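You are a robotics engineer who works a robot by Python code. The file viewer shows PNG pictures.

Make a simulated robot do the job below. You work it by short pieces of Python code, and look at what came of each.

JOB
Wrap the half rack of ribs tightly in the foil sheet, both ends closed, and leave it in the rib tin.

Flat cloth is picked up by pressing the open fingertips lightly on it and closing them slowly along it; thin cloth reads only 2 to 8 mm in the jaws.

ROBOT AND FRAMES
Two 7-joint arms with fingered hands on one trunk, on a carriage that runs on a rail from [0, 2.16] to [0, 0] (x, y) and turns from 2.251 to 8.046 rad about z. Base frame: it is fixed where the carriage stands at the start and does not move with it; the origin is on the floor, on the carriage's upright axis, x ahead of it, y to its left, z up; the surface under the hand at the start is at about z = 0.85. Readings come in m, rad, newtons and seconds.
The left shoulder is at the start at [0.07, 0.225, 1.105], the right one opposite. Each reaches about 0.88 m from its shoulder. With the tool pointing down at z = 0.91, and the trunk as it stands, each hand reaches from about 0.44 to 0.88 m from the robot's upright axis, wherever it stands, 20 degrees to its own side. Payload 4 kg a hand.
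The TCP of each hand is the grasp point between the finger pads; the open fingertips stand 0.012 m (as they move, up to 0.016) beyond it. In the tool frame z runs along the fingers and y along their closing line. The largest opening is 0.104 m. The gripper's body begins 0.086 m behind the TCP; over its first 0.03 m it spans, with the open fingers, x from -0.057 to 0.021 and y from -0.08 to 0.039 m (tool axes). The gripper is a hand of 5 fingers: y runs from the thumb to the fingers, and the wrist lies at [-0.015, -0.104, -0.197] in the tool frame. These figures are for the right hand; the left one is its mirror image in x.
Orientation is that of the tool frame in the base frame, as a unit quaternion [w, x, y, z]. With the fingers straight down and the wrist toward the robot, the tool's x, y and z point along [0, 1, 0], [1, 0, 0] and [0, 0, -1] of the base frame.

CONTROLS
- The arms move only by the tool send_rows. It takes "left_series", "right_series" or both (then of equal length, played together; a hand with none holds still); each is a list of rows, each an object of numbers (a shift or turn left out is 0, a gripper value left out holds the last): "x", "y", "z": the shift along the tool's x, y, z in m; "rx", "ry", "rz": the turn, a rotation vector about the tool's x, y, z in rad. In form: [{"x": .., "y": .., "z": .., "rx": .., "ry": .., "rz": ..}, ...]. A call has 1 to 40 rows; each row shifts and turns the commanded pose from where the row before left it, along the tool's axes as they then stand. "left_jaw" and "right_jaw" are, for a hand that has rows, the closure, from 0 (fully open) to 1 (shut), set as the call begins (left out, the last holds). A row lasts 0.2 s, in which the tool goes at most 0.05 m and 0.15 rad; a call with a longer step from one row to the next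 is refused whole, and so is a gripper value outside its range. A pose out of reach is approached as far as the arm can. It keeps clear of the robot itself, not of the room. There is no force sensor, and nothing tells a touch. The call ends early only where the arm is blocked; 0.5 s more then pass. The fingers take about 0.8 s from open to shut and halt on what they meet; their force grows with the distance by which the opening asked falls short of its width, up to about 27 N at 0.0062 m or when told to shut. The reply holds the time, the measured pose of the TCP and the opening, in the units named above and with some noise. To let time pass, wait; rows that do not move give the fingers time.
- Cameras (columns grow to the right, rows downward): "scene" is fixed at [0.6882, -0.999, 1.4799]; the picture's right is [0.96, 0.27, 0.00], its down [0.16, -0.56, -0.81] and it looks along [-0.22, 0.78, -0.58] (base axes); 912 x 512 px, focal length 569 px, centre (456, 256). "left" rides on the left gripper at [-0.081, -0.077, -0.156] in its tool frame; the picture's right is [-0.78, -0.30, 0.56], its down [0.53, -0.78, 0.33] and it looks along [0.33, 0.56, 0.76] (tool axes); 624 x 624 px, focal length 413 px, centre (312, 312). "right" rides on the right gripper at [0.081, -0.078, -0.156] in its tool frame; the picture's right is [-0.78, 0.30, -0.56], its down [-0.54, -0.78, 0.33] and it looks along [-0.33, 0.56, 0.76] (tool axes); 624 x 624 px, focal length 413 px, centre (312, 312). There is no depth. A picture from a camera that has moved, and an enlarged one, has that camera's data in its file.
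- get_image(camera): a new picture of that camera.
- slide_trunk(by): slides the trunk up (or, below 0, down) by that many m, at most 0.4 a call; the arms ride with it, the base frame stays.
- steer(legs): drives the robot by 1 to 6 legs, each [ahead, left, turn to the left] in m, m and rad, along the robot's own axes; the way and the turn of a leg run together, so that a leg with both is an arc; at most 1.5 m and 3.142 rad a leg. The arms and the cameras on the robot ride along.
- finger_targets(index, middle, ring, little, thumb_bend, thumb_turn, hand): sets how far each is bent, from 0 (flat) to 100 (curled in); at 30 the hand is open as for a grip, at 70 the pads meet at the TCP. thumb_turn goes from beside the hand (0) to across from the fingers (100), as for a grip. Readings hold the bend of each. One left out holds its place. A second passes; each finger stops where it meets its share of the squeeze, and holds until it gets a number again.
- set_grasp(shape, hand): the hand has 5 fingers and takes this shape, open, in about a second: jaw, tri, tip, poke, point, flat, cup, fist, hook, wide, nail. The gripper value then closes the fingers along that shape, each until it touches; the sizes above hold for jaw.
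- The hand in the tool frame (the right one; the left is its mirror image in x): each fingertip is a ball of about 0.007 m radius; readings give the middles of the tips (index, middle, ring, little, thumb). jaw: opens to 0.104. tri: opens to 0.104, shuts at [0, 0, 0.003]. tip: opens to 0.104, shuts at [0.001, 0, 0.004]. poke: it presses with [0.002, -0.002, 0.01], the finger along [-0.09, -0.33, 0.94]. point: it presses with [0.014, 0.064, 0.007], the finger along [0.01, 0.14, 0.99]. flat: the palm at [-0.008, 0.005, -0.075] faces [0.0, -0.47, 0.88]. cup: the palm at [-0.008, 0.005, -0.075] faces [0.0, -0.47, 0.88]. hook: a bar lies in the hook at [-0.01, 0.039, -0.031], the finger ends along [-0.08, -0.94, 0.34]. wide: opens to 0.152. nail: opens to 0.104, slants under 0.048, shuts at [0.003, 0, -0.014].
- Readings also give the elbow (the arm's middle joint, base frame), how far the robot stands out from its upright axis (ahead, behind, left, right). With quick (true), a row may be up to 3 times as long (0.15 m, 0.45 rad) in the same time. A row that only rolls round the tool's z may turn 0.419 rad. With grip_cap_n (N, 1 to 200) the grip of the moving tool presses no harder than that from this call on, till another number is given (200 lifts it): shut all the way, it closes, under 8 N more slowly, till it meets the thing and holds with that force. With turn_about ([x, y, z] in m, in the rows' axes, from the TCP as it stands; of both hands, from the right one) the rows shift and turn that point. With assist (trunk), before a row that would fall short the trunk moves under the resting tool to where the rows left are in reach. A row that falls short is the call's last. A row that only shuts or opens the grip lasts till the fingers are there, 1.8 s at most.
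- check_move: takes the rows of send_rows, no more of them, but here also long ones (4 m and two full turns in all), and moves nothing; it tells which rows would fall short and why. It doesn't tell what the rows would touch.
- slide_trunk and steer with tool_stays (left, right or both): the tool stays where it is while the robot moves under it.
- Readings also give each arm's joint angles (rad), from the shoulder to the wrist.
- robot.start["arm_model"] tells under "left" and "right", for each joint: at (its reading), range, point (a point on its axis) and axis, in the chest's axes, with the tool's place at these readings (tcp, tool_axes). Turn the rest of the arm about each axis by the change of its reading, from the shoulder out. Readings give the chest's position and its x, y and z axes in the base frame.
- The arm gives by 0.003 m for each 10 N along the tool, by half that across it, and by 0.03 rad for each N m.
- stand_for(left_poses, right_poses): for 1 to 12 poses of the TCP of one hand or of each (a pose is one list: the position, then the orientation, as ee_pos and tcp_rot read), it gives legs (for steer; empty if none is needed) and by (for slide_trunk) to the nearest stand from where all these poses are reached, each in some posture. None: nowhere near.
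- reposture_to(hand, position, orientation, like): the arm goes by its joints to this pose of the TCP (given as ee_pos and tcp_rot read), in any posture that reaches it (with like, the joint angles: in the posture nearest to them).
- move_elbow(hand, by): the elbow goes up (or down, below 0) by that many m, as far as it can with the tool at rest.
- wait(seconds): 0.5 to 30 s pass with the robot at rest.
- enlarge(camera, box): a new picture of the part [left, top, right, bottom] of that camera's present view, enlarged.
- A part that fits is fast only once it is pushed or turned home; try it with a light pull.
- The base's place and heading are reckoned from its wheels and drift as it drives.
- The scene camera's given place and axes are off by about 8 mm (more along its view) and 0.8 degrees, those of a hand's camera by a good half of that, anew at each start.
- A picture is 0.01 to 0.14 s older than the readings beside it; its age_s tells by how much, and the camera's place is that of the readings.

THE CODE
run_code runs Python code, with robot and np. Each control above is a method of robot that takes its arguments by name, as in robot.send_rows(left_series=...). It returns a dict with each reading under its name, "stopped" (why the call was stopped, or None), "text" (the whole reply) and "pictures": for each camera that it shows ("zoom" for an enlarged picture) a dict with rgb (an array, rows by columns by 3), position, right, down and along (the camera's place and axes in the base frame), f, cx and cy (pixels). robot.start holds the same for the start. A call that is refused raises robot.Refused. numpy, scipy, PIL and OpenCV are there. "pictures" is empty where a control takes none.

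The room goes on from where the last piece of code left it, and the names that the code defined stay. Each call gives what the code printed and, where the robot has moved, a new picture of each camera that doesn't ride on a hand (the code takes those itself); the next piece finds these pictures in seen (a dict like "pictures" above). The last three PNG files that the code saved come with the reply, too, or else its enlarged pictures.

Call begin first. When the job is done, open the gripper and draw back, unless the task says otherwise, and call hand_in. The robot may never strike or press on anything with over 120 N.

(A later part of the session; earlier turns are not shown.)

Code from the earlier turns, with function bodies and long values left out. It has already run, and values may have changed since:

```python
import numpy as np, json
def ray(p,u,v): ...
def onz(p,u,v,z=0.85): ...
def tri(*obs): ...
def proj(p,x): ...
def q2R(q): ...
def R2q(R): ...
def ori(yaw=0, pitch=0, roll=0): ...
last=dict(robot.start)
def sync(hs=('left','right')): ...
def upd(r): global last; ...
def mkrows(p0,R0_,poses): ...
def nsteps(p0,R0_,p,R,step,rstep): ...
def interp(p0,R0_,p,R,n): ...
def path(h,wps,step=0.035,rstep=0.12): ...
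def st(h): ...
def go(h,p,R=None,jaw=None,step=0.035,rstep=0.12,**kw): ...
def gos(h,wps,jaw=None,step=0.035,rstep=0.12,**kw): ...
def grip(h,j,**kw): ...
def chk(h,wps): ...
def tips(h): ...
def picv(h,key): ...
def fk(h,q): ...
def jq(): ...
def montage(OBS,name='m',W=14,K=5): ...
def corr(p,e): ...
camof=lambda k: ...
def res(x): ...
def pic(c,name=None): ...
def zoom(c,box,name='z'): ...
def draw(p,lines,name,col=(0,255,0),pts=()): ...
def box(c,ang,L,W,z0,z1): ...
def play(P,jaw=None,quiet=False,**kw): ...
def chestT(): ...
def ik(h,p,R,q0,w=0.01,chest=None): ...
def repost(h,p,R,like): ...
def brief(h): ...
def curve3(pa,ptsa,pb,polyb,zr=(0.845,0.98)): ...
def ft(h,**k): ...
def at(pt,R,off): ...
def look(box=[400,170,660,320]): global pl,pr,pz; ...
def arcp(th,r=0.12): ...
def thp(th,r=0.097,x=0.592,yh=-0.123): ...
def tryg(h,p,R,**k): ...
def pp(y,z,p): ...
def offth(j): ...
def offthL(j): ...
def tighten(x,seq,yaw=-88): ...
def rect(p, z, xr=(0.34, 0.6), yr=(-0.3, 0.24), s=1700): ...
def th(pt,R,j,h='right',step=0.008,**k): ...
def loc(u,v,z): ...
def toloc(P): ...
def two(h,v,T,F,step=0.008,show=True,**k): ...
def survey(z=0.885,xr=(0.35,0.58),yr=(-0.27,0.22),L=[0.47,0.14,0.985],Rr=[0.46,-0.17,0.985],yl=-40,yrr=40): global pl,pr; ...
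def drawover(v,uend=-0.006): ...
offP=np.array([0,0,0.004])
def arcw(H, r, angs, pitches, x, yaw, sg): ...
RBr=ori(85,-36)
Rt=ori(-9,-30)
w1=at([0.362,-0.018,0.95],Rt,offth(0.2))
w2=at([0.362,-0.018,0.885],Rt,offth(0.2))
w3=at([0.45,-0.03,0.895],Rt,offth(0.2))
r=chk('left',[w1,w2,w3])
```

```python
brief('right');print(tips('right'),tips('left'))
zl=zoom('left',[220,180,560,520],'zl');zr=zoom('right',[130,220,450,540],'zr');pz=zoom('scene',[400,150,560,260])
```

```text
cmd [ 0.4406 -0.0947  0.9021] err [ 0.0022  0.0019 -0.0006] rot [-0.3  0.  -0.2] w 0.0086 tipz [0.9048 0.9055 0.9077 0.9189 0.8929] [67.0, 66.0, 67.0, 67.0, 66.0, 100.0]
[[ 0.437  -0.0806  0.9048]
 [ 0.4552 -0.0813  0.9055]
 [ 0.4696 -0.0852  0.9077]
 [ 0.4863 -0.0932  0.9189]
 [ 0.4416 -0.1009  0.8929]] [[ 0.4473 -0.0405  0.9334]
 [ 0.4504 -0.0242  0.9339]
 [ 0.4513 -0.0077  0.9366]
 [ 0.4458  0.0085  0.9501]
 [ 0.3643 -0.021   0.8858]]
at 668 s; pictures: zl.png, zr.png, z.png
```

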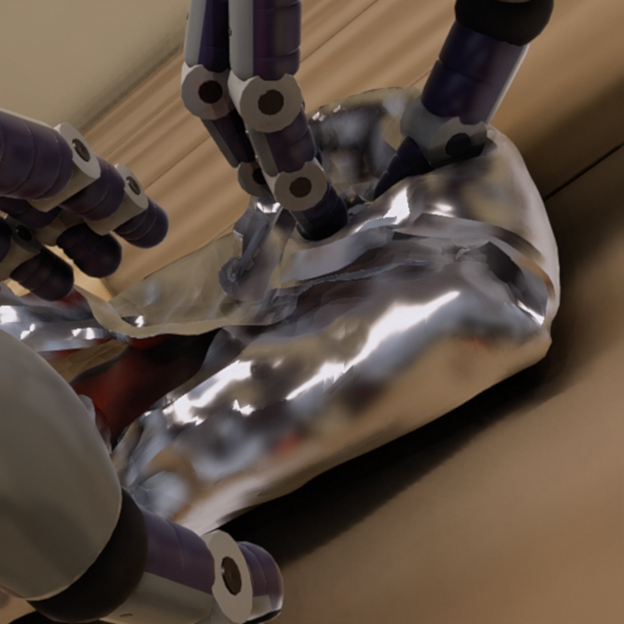

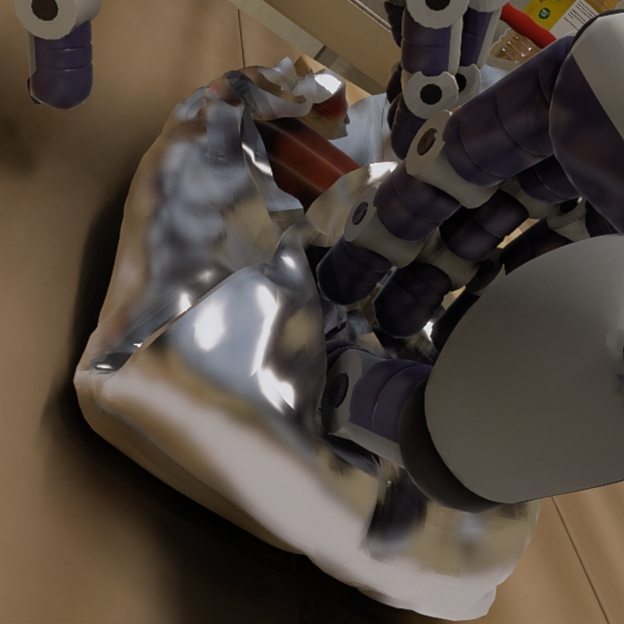

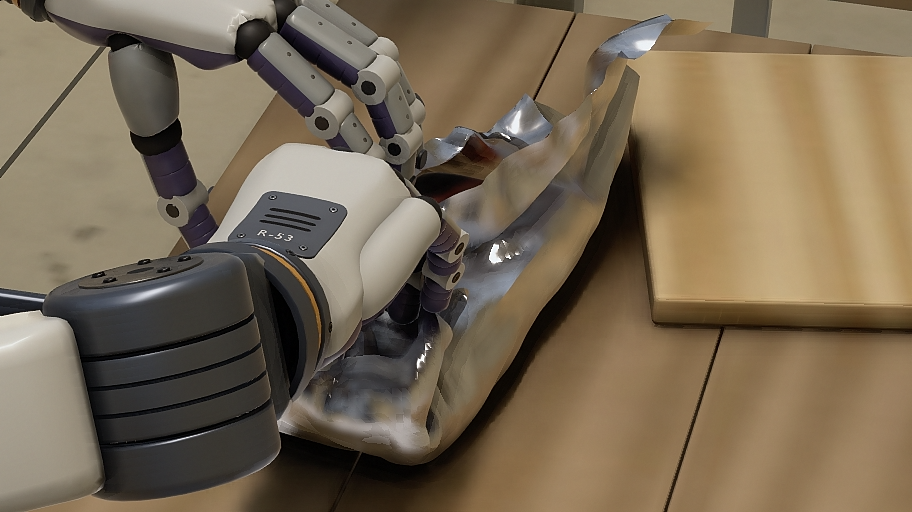

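```python
upd(robot.wait(seconds=1.0))
zl2=zoom('left',[220,180,560,520],'zl');zr2=zoom('right',[130,220,450,540],'zr')
print(np.abs(zl2['rgb'].astype(int)-zl['rgb']).mean(),np.abs(zr2['rgb'].astype(int)-zr['rgb']).mean());brief('right')
```

```text
5.287865713346482 6.685672289338155
cmd [ 0.4406 -0.0947  0.9021] err [ 0.0022  0.0018 -0.0006] rot [-0.3  0.  -0.2] w 0.009 tipz [0.9048 0.9055 0.9077 0.9189 0.8929] [67.0, 66.0, 67.0, 67.0, 66.0, 100.0]
at 669 s; pictures: scene, zl.png, zr.png
```

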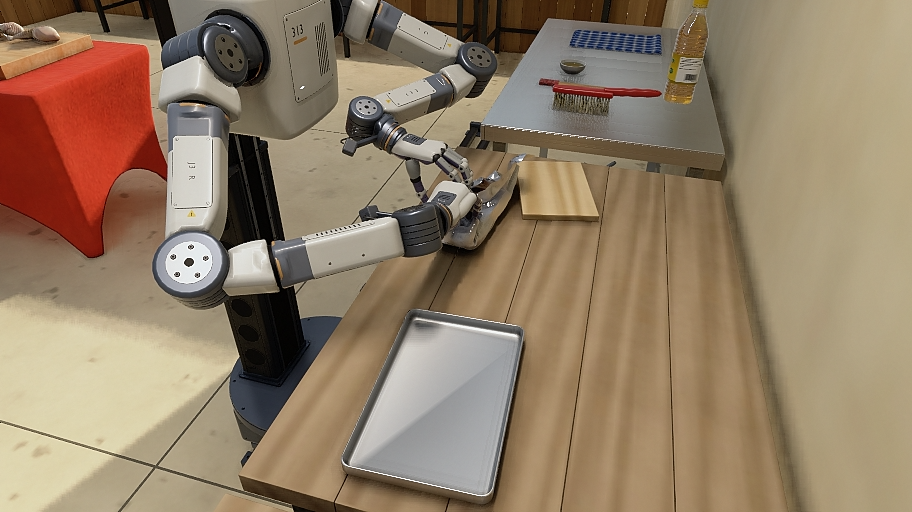

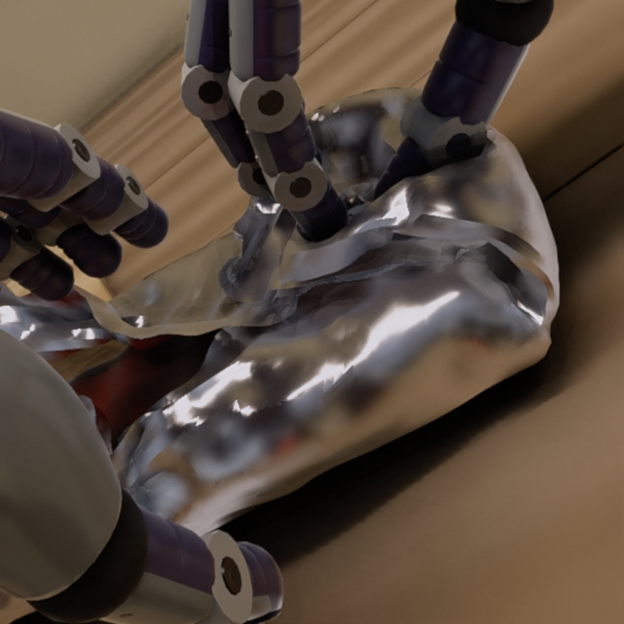

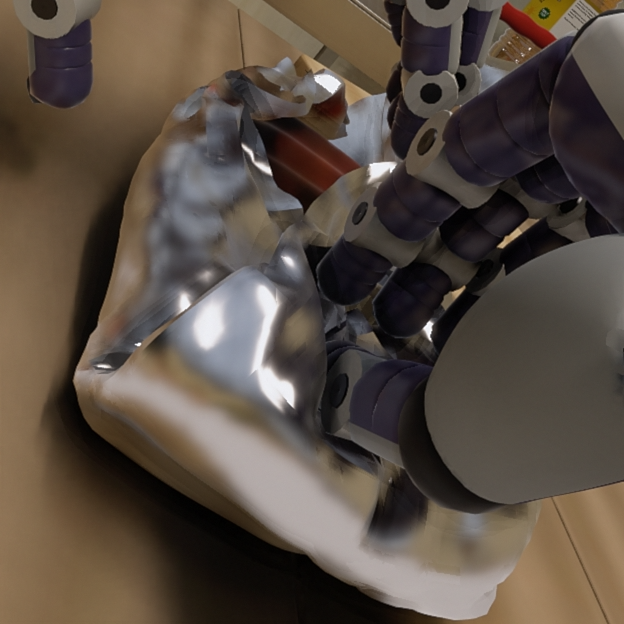

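```python
th([0.392,-0.024,0.886],Rt,0.2,h='left',step=0.008)
th([0.404,-0.026,0.893],Rt,0.2,h='left',step=0.005)
pr=pic('right','r0')
th([0.420,-0.028,0.898],Rt,0.2,h='left',step=0.005)
zl=zoom('left',[160,200,500,540],'zl');zr=zoom('right',[130,160,450,480],'zr')
```

```text
[ 0.3941 -0.025   0.8875] [38.0, 98.0] [ 0.0016 -0.0014  0.001 ]
[ 0.404  -0.0266  0.8931] [38.0, 98.0] [-0.0005 -0.001  -0.0004]
[ 0.4216 -0.0282  0.8981] [38.0, 98.0] [ 0.001  -0.0005 -0.0004]
at 673 s; pictures: scene, r0.png, zl.png, zr.png
```

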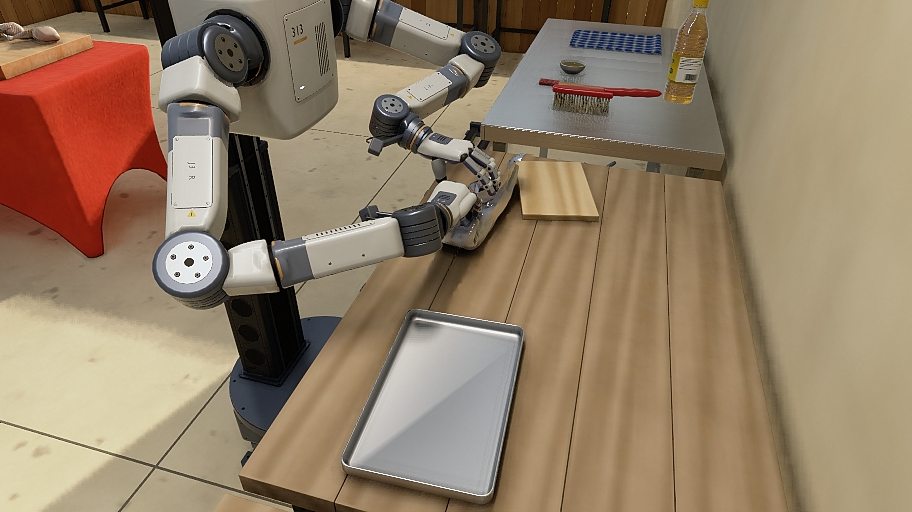

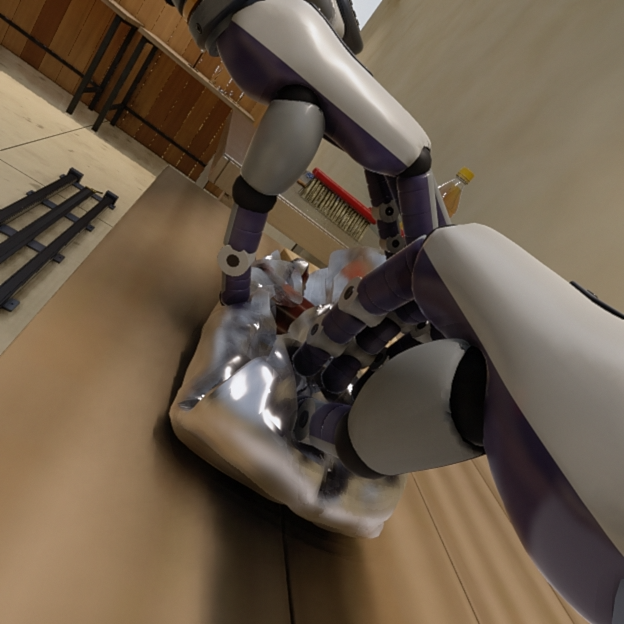

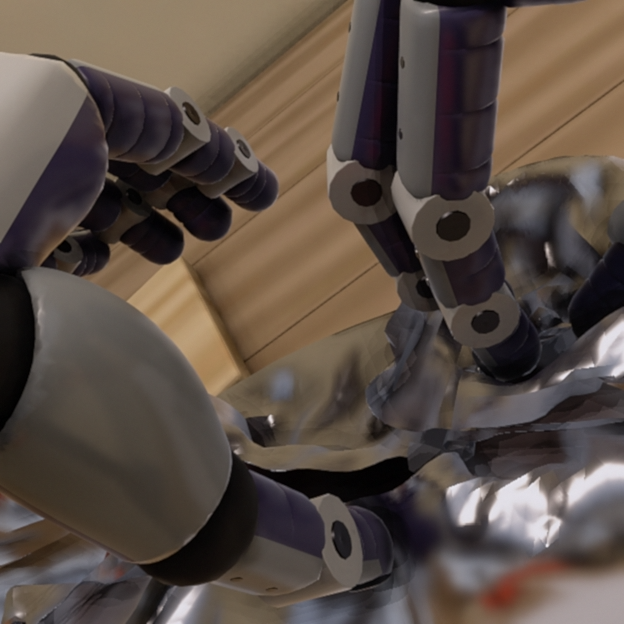

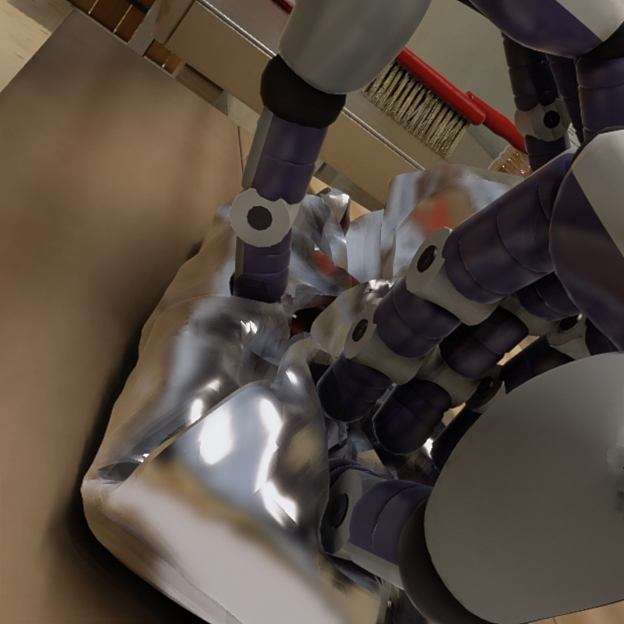

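```python
th([0.432,-0.029,0.896],Rt,0.2,h='left',step=0.004)
th([0.443,-0.030,0.896],Rt,0.2,h='left',step=0.004)
zl=zoom('left',[160,200,500,540],'zl')
th([0.438,-0.028,0.912],Rt,0.2,h='left',step=0.006)
th([0.432,-0.020,0.945],Rt,0.2,h='left',step=0.012)
pl=pic('left');zr=zoom('right',[130,160,450,480],'zr')
```

```text
[ 0.4317 -0.0288  0.8966] [38.0, 98.0] [-0.0001 -0.0002  0.0005]
[ 0.442  -0.031   0.8953] [38.0, 98.0] [-0.0004 -0.0007  0.0003]
[ 0.4376 -0.03    0.9119] [39.0, 99.0] [ 0.0003 -0.0017  0.0006]
[ 0.4311 -0.0215  0.9439] [38.0, 99.0] [-0.0002 -0.0012 -0.0004]
at 678 s; pictures: scene, zl.png, left.png, zr.png
```

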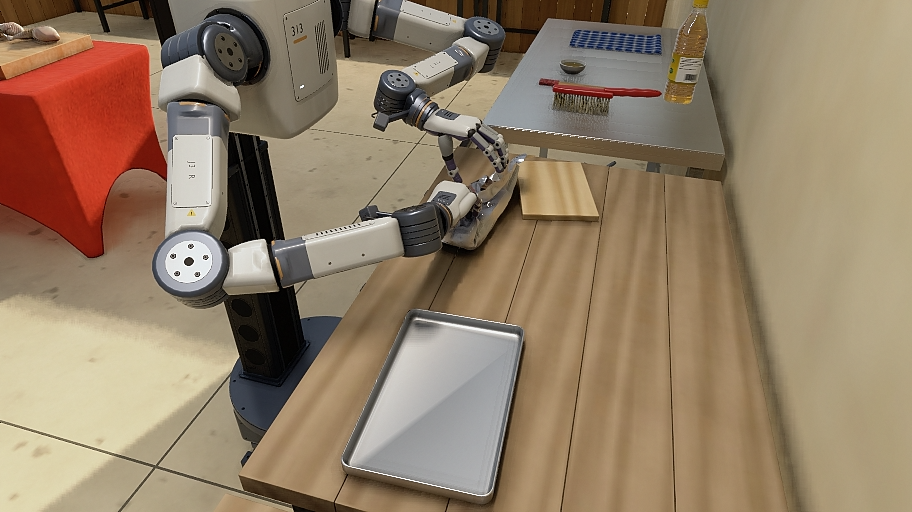

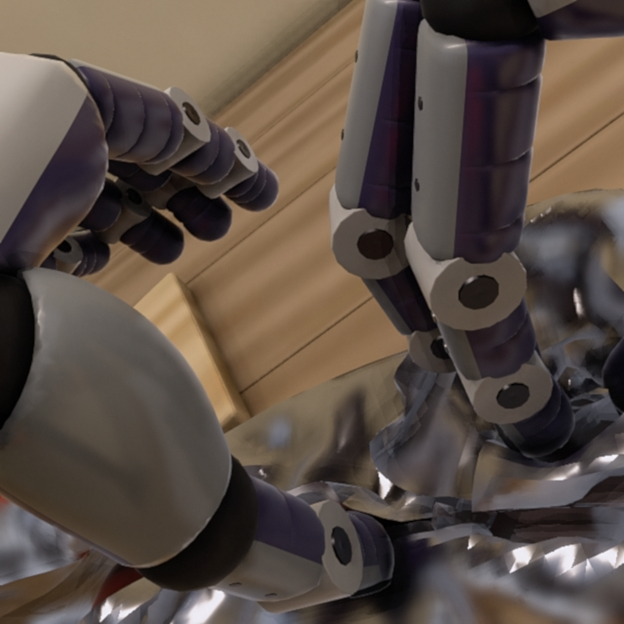

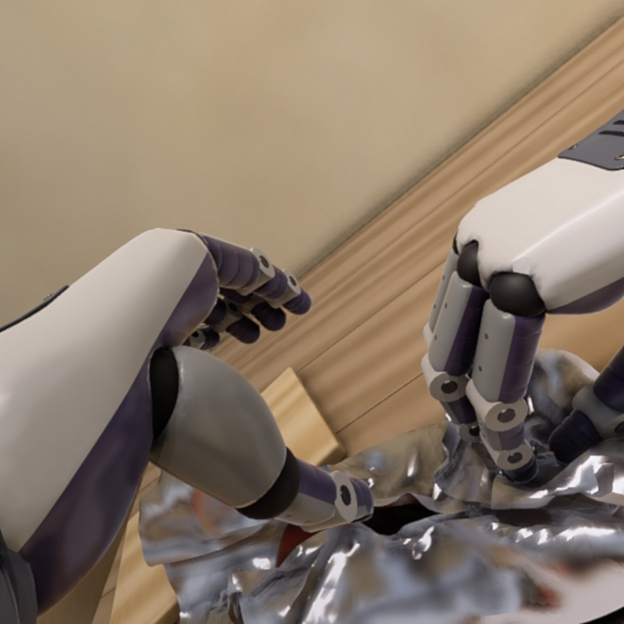

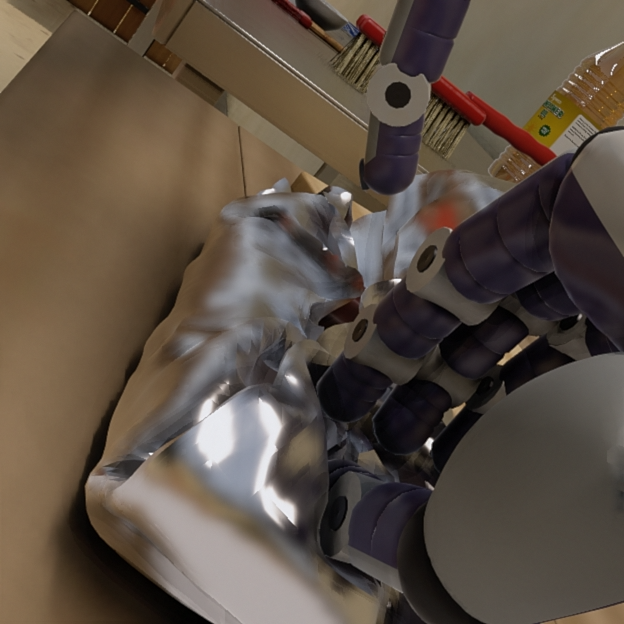

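```python
go('left',[0.46,0.10,1.0],ori(-40,0),quiet=True)
pl=pic('left','l0')
th([0.440,-0.101,0.900],RBr,0.92,step=0.003)
th([0.440,-0.101,0.910],RBr,0.92,step=0.004)
pl=pic('left');pr=pic('right')
```

```text
[ 0.4415 -0.1008  0.8983] [67.0, 100.0] [ 0.0017  0.0012 -0.0017]
[ 0.441  -0.1002  0.9087] [67.0, 100.0] [ 0.0012  0.0018 -0.0013]
at 683 s; pictures: scene, l0.png, left.png, right.png
```

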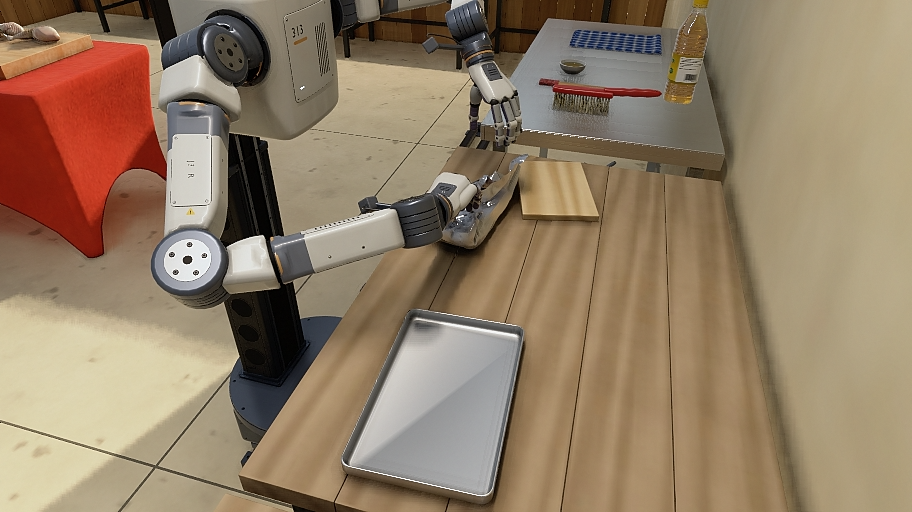

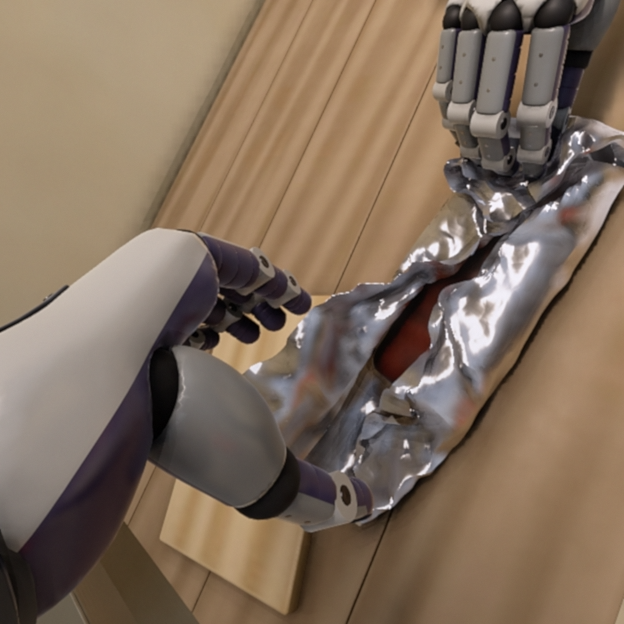

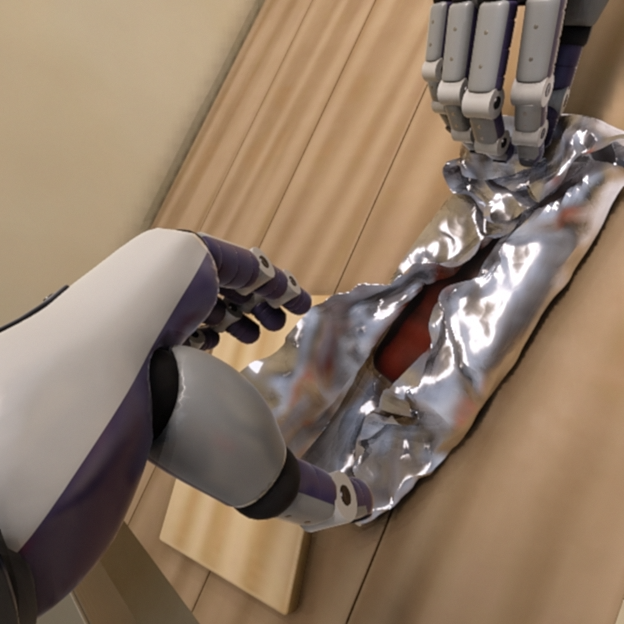

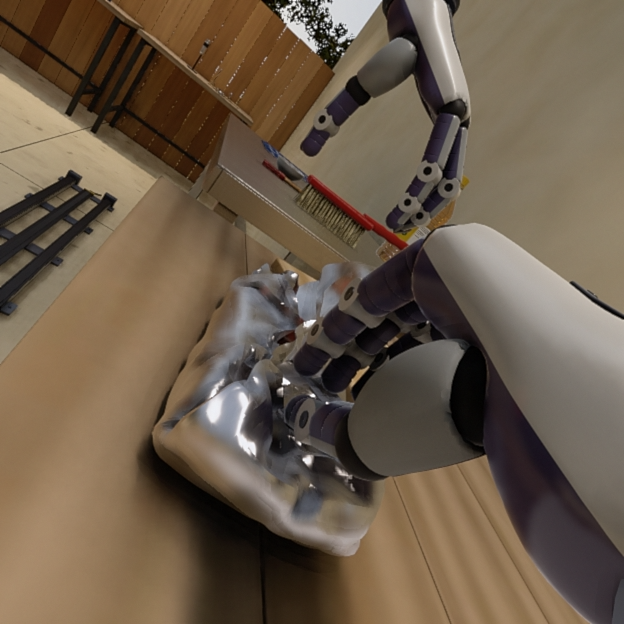

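```python
th([0.440,-0.105,0.95],RBr,0.92,step=0.012)
survey(z=0.895,L=[0.47,0.13,1.02],Rr=[0.46,-0.15,0.99],yl=-38,yrr=38,xr=(0.36,0.60),yr=(-0.2,0.22))
```

```text
[ 0.4407 -0.1052  0.9499] [67.0, 100.0] [ 0.0009  0.0008 -0.0001]
at 686 s; pictures: scene, left.png, right.png, rect.png
```

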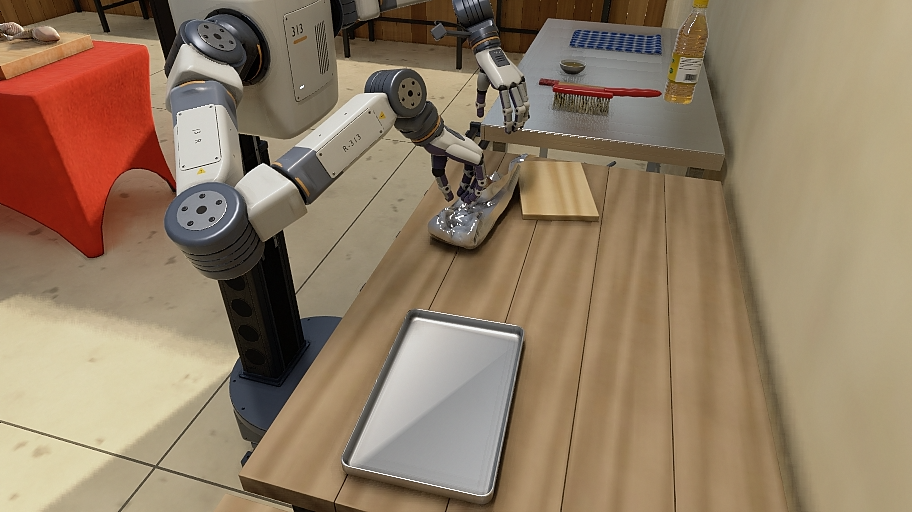

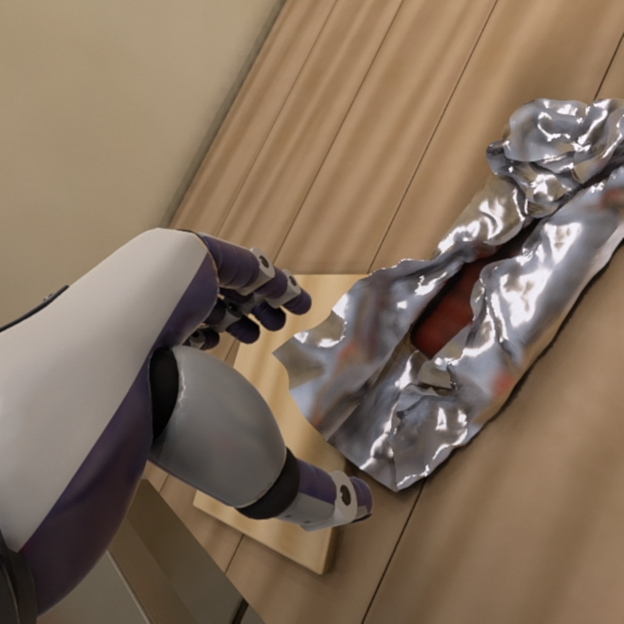

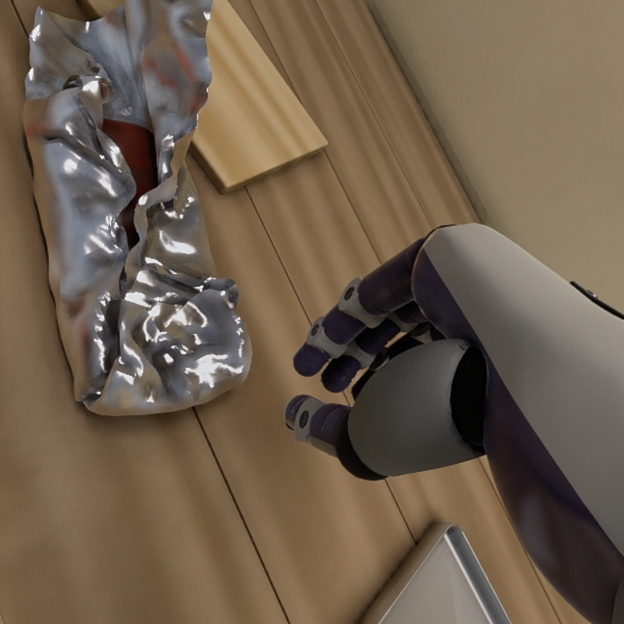

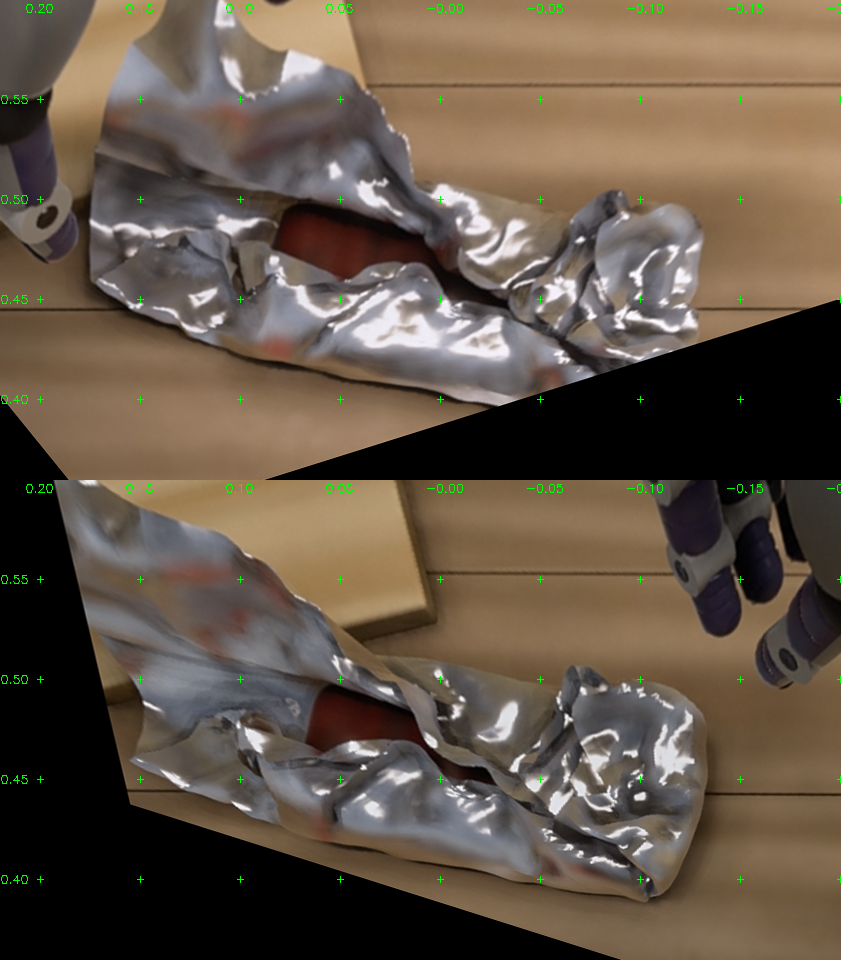

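```python
pz=zoom('scene',[450,140,550,215]);zl=zoom('left',[250,190,520,460],'zl');zr=zoom('right',[60,0,300,240],'zr')
```

```text
at 686 s; pictures: z.png, zl.png, zr.png
```

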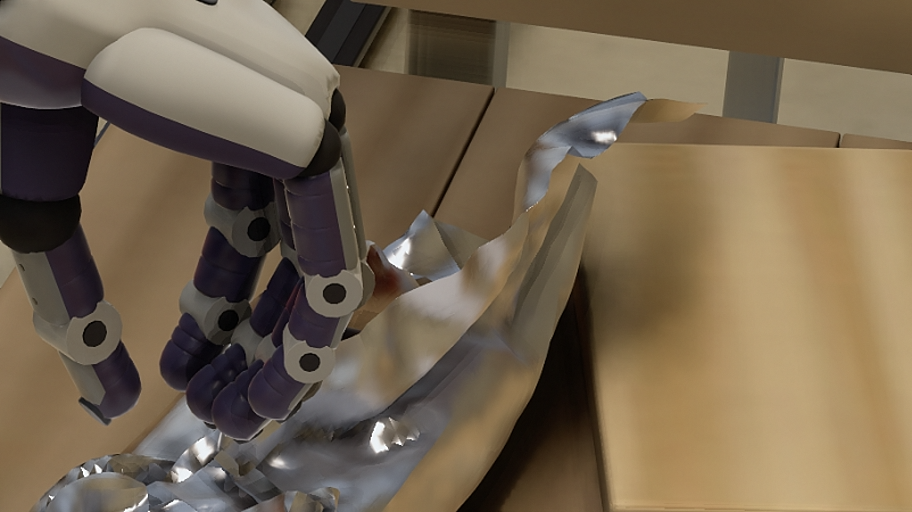

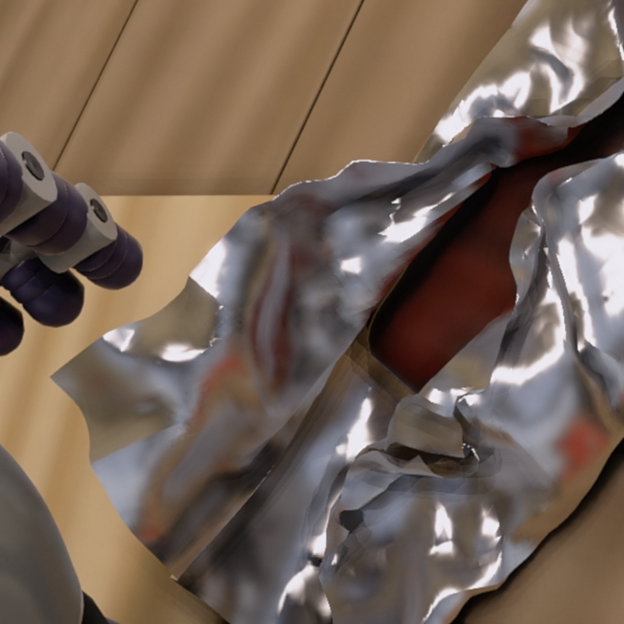

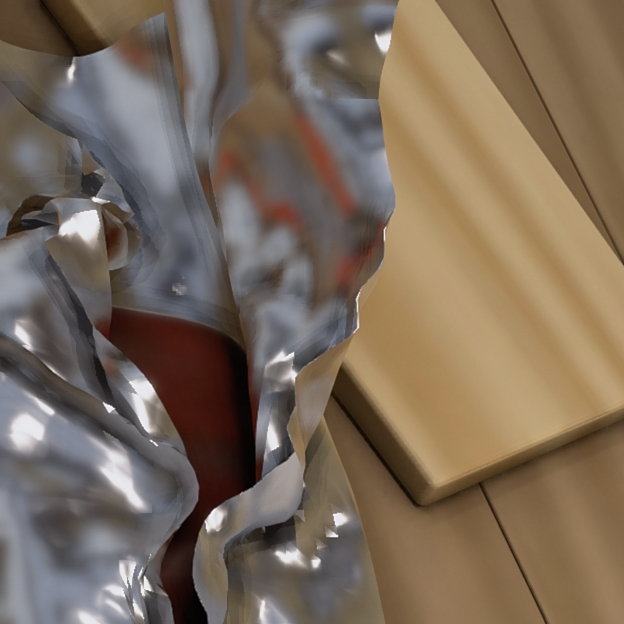

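```python
poly=[(335,345),(365,325),(400,295),(440,278),(460,270),(485,240),(512,225),(530,205),(548,185),(552,168),(572,152),(598,157),(620,135),(635,105),(645,98),(702,104)]
E1=curve3(zl,[(580,125),(490,118),(430,162),(355,162),(290,187),(250,208),(190,275),(103,335),(52,376)],pz,poly)
print(tri((zl,52,376),(pz,702,104)))
poly=[(205,620),(195,560),(205,520),(250,490),(295,455),(290,425),(298,375),(355,330),(358,295),(383,255),(385,225),(393,195),(380,100),(397,5)]
E2=curve3(zl,[(580,125),(490,118),(430,162),(355,162),(290,187),(250,208),(190,275)],zr,poly)
```

```text
(580, 125) [ 0.4569 -0.0025  0.9135] 67.7
(490, 118) [0.479  0.0038 0.9215] 1.0
(430, 162) [0.4888 0.0224 0.925 ] 0.7
(355, 162) [0.5066 0.0309 0.934 ] 0.3
(290, 187) [0.5181 0.0461 0.9425] 0.3
(250, 208) [0.5241 0.0572 0.948 ] 0.2
(190, 275) [0.5308 0.0829 0.9515] 0.3
(103, 335) [0.5453 0.1102 0.9585] 0.9
(52, 376) [0.5627 0.1287 0.952 ] 2.0
(array([0.5627, 0.1286, 0.9516]), [0.0003, 0.0003])
(580, 125) [ 0.459  -0.0049  0.908 ] 0.2
(490, 118) [0.4795 0.0034 0.9205] 0.2
(430, 162) [0.4901 0.0215 0.9225] 0.2
(355, 162) [0.5066 0.0309 0.934 ] 0.8
(290, 187) [0.5184 0.0459 0.942 ] 0.0
(250, 208) [0.5237 0.0573 0.9485] 0.6
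(190, 275) [0.534  0.0824 0.9475] 0.2
at 686 s; pictures: none, as the robot has not moved
```

```python
PC=np.array([0.457,-0.018]);PY=-10
go('right',*at([0.443,-0.062,0.95],RBr,offth(0.92)),quiet=True)
th([0.443,-0.062,0.900],RBr,0.92,step=0.008)
go('left',[0.512,0.046,0.985],ori(-18,0),jaw=0.45,quiet=True)
pl=pic('left','l0')
go('left',[0.512,0.046,0.929],ori(-18,0),step=0.012,quiet=True);print(tips('left'))
pl=pic('left');pr=pic('right')
```

```text
[ 0.4441 -0.0616  0.8996] [67.0, 100.0] [ 0.0013  0.0014 -0.0004]
[[0.5433 0.0277 0.9243]
 [0.549  0.0433 0.925 ]
 [0.5549 0.059  0.9277]
 [0.5606 0.0725 0.9405]
 [0.4768 0.0555 0.925 ]]
at 693 s; pictures: scene, l0.png, left.png, right.png
```

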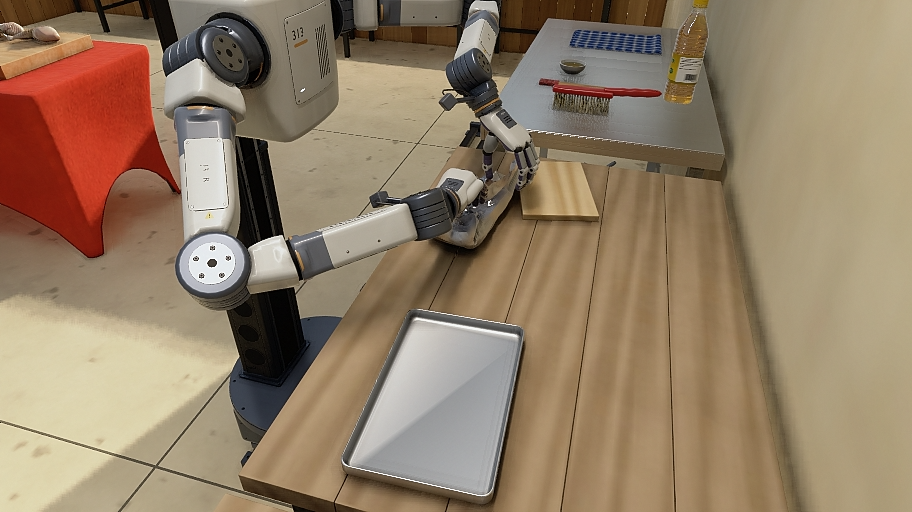

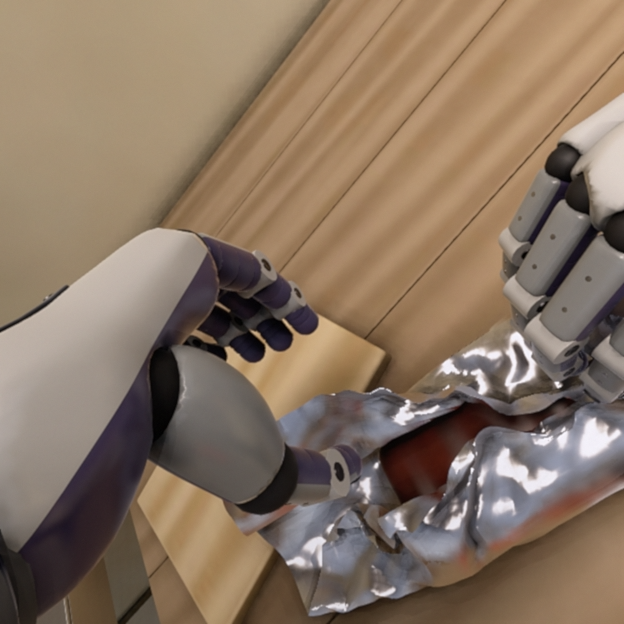

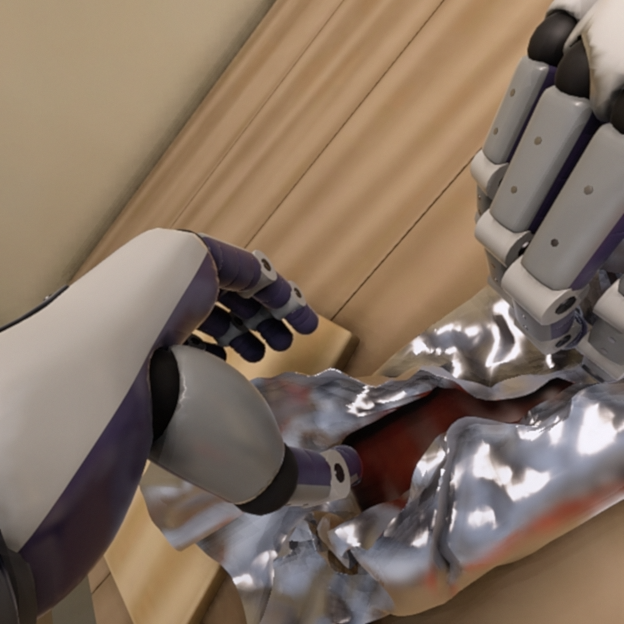

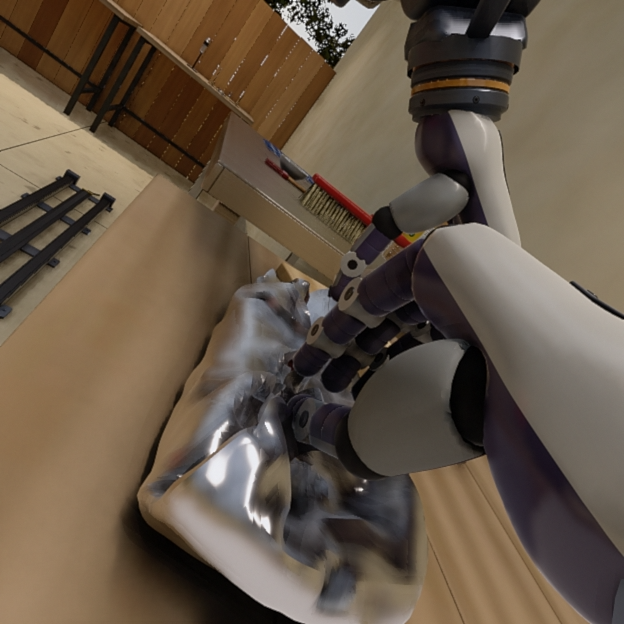

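```python
go('left',[0.509,0.048,0.926],ori(-18,0),jaw=0.75,step=0.005,quiet=True)
grip('left',1.0,grip_cap_n=7,quiet=True);grip('left',1.0,quiet=True);brief('left');print(toloc(tips('left')))
pl=pic('left','l0')
def pw(u,v,z,yaw,p): return at(loc(u,v,z),ori(yaw,p),offP)
gos('left',[pw(0.038,0.072,0.932,-15,0),pw(0.026,0.072,0.934,-13,2)],step=0.005,quiet=True);brief('left')
pl=pic('left');pz=zoom('scene',[420,140,560,260])
```

```text
cmd [0.509 0.048 0.926] err [ 0.0011 -0.0013  0.0002] rot [ 0.   0.2 -0. ] w 0.0 tipz [0.9226 0.9223 0.9256 0.9383 0.9215] [69.0, 71.0, 72.0, 72.0, 70.0, 100.0]
[[0.0418 0.0662 0.9226]
 [0.0431 0.0836 0.9223]
 [0.0436 0.0991 0.9256]
 [0.0483 0.114  0.9383]
 [0.032  0.0742 0.9215]]
cmd [0.4952 0.0484 0.938 ] err [ 0.0006 -0.0006 -0.0004] rot [-0.   0.1 -0.3] w 0.0 tipz [0.9339 0.9337 0.937  0.9496 0.9327] [69.0, 71.0, 72.0, 72.0, 70.0, 100.0]
at 698 s; pictures: scene, l0.png, left.png, z.png
```

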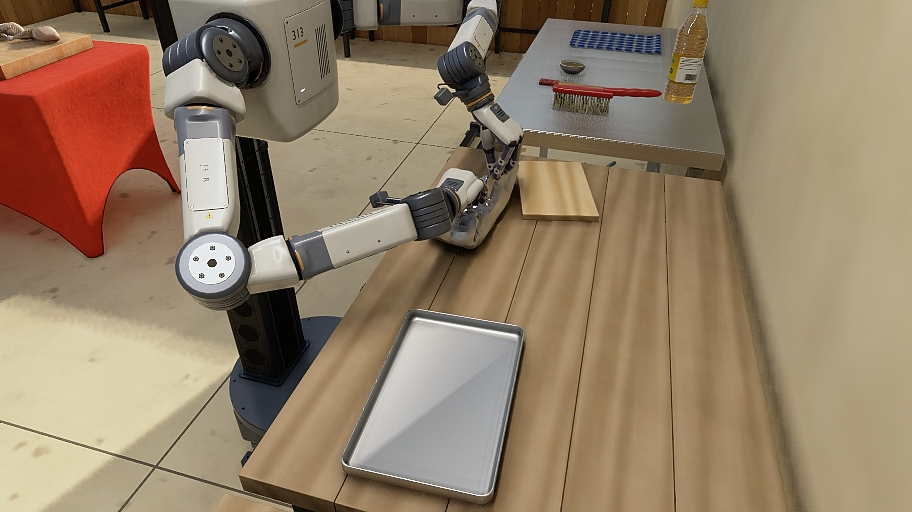

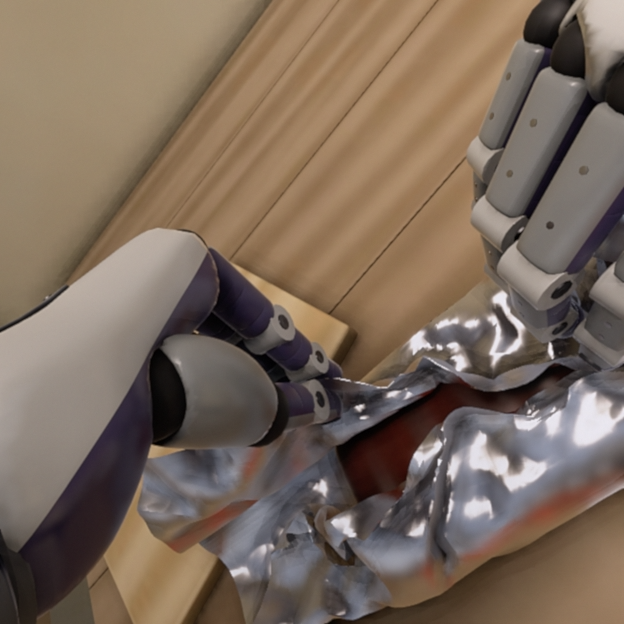

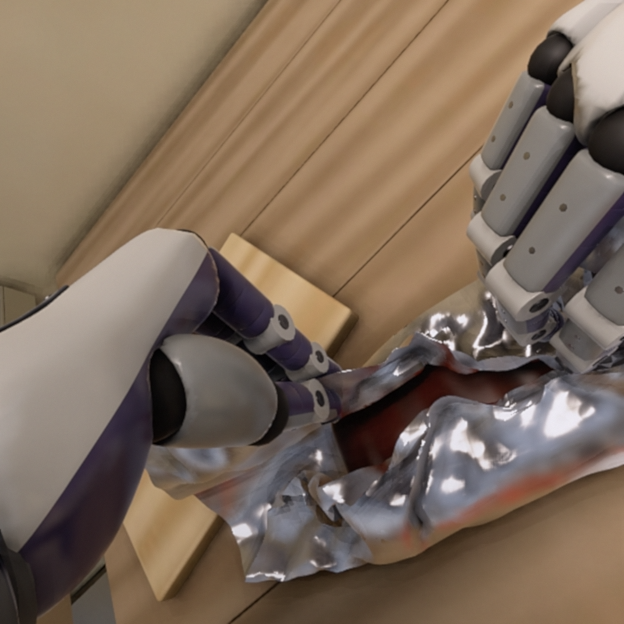

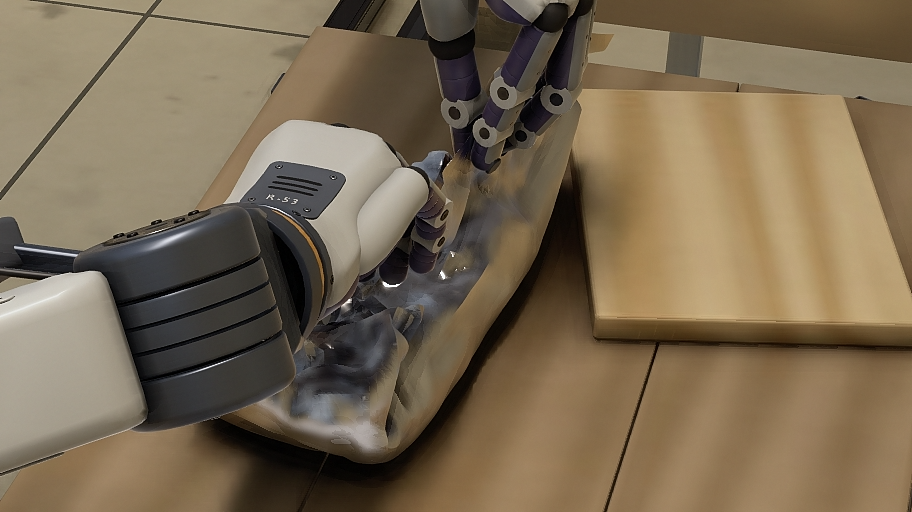

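```python
gos('left',[pw(0.010,0.072,0.933,-12,5),pw(-0.003,0.072,0.927,-11,8)],step=0.005,quiet=True);brief('left')
pl=pic('left','l0')
gos('left',[pw(-0.016,0.072,0.918,-10,12)],step=0.005,quiet=True);brief('left')
pl=pic('left');pz=zoom('scene',[420,140,560,260])
```

```text
cmd [0.4671 0.0533 0.931 ] err [-0.0015 -0.0005  0.0013] rot [ 0.4 -0.3 -0.2] w 0.0 tipz [0.9285 0.9283 0.9317 0.9438 0.9284] [69.0, 71.0, 72.0, 72.0, 70.0, 100.0]
cmd [0.4546 0.0555 0.9219] err [ 0.001  -0.0006  0.0008] rot [ 0.2 -0.1 -0.1] w 0.0 tipz [0.9188 0.9188 0.9222 0.9341 0.9194] [69.0, 71.0, 72.0, 72.0, 70.0, 100.0]
at 701 s; pictures: scene, l0.png, left.png, z.png
```

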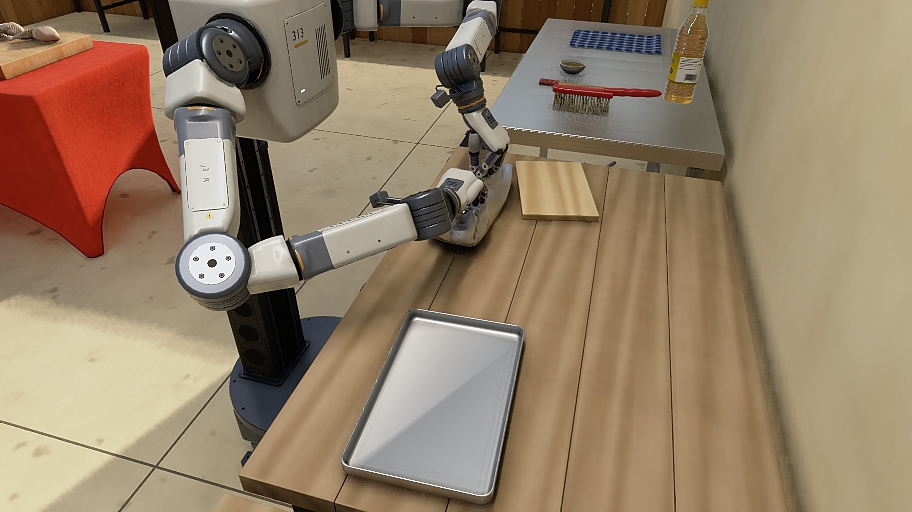

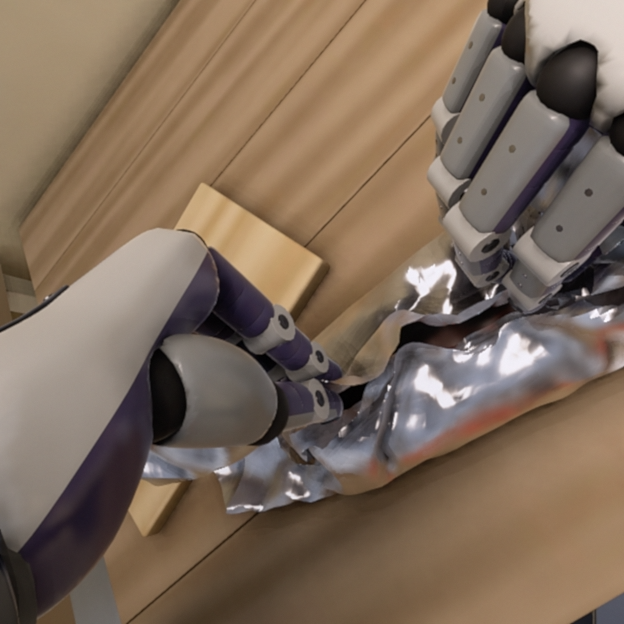

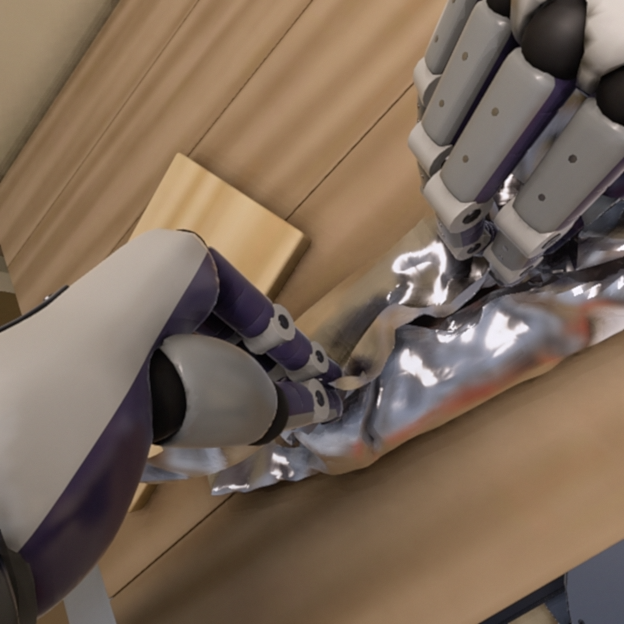

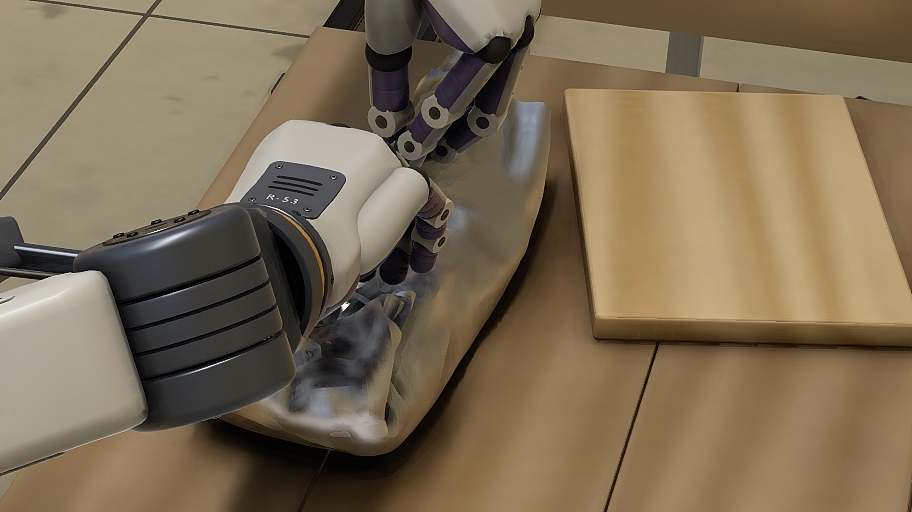

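```python
for uv in [(360,468),(450,415),(540,365),(300,478)]: print(toloc(onz(pl,*uv,0.868)))
def offf(j): return np.array([0,0.007+0.0535*(1-j),0.004])
def fg(u,v,z,p,j,h='left',step=0.005,yaw=None):
    go(h,*at(loc(u,v,z),ori(PY if yaw is None else yaw,p),offf(j)),jaw=j,step=step,rstep=0.08,quiet=True);print(toloc(tips(h))[[0,1,2,4]].tolist(),last[h+'_bend'])
fg(-0.012,0.072,0.914,12,0.85)
fg(-0.014,0.072,0.908,12,0.72)
fg(-0.018,0.072,0.900,10,0.72)
pl=pic('left');pz=zoom('scene',[420,140,560,260])
```

```text
[[-0.0528  0.0938  0.868 ]]
[[-0.0493  0.0353  0.868 ]]
[[-0.0474 -0.0138  0.868 ]]
[[-0.043   0.1322  0.868 ]]
[[-0.0111, 0.066, 0.9142], [-0.0105, 0.0834, 0.9145], [-0.0098, 0.098, 0.9178], [-0.0414, 0.0719, 0.9215]] [64.0, 64.0, 64.0, 64.0, 64.0, 100.0]
[[-0.0131, 0.0651, 0.9073], [-0.0129, 0.0814, 0.9077], [-0.012, 0.0972, 0.9117], [-0.0553, 0.0697, 0.9186]] [59.0, 59.0, 58.0, 59.0, 60.0, 100.0]
[[-0.0165, 0.0657, 0.9005], [-0.0164, 0.082, 0.901], [-0.0148, 0.0978, 0.9053], [-0.0591, 0.0704, 0.9102]] [59.0, 59.0, 58.0, 59.0, 59.0, 100.0]
at 703 s; pictures: scene, left.png, z.png
```

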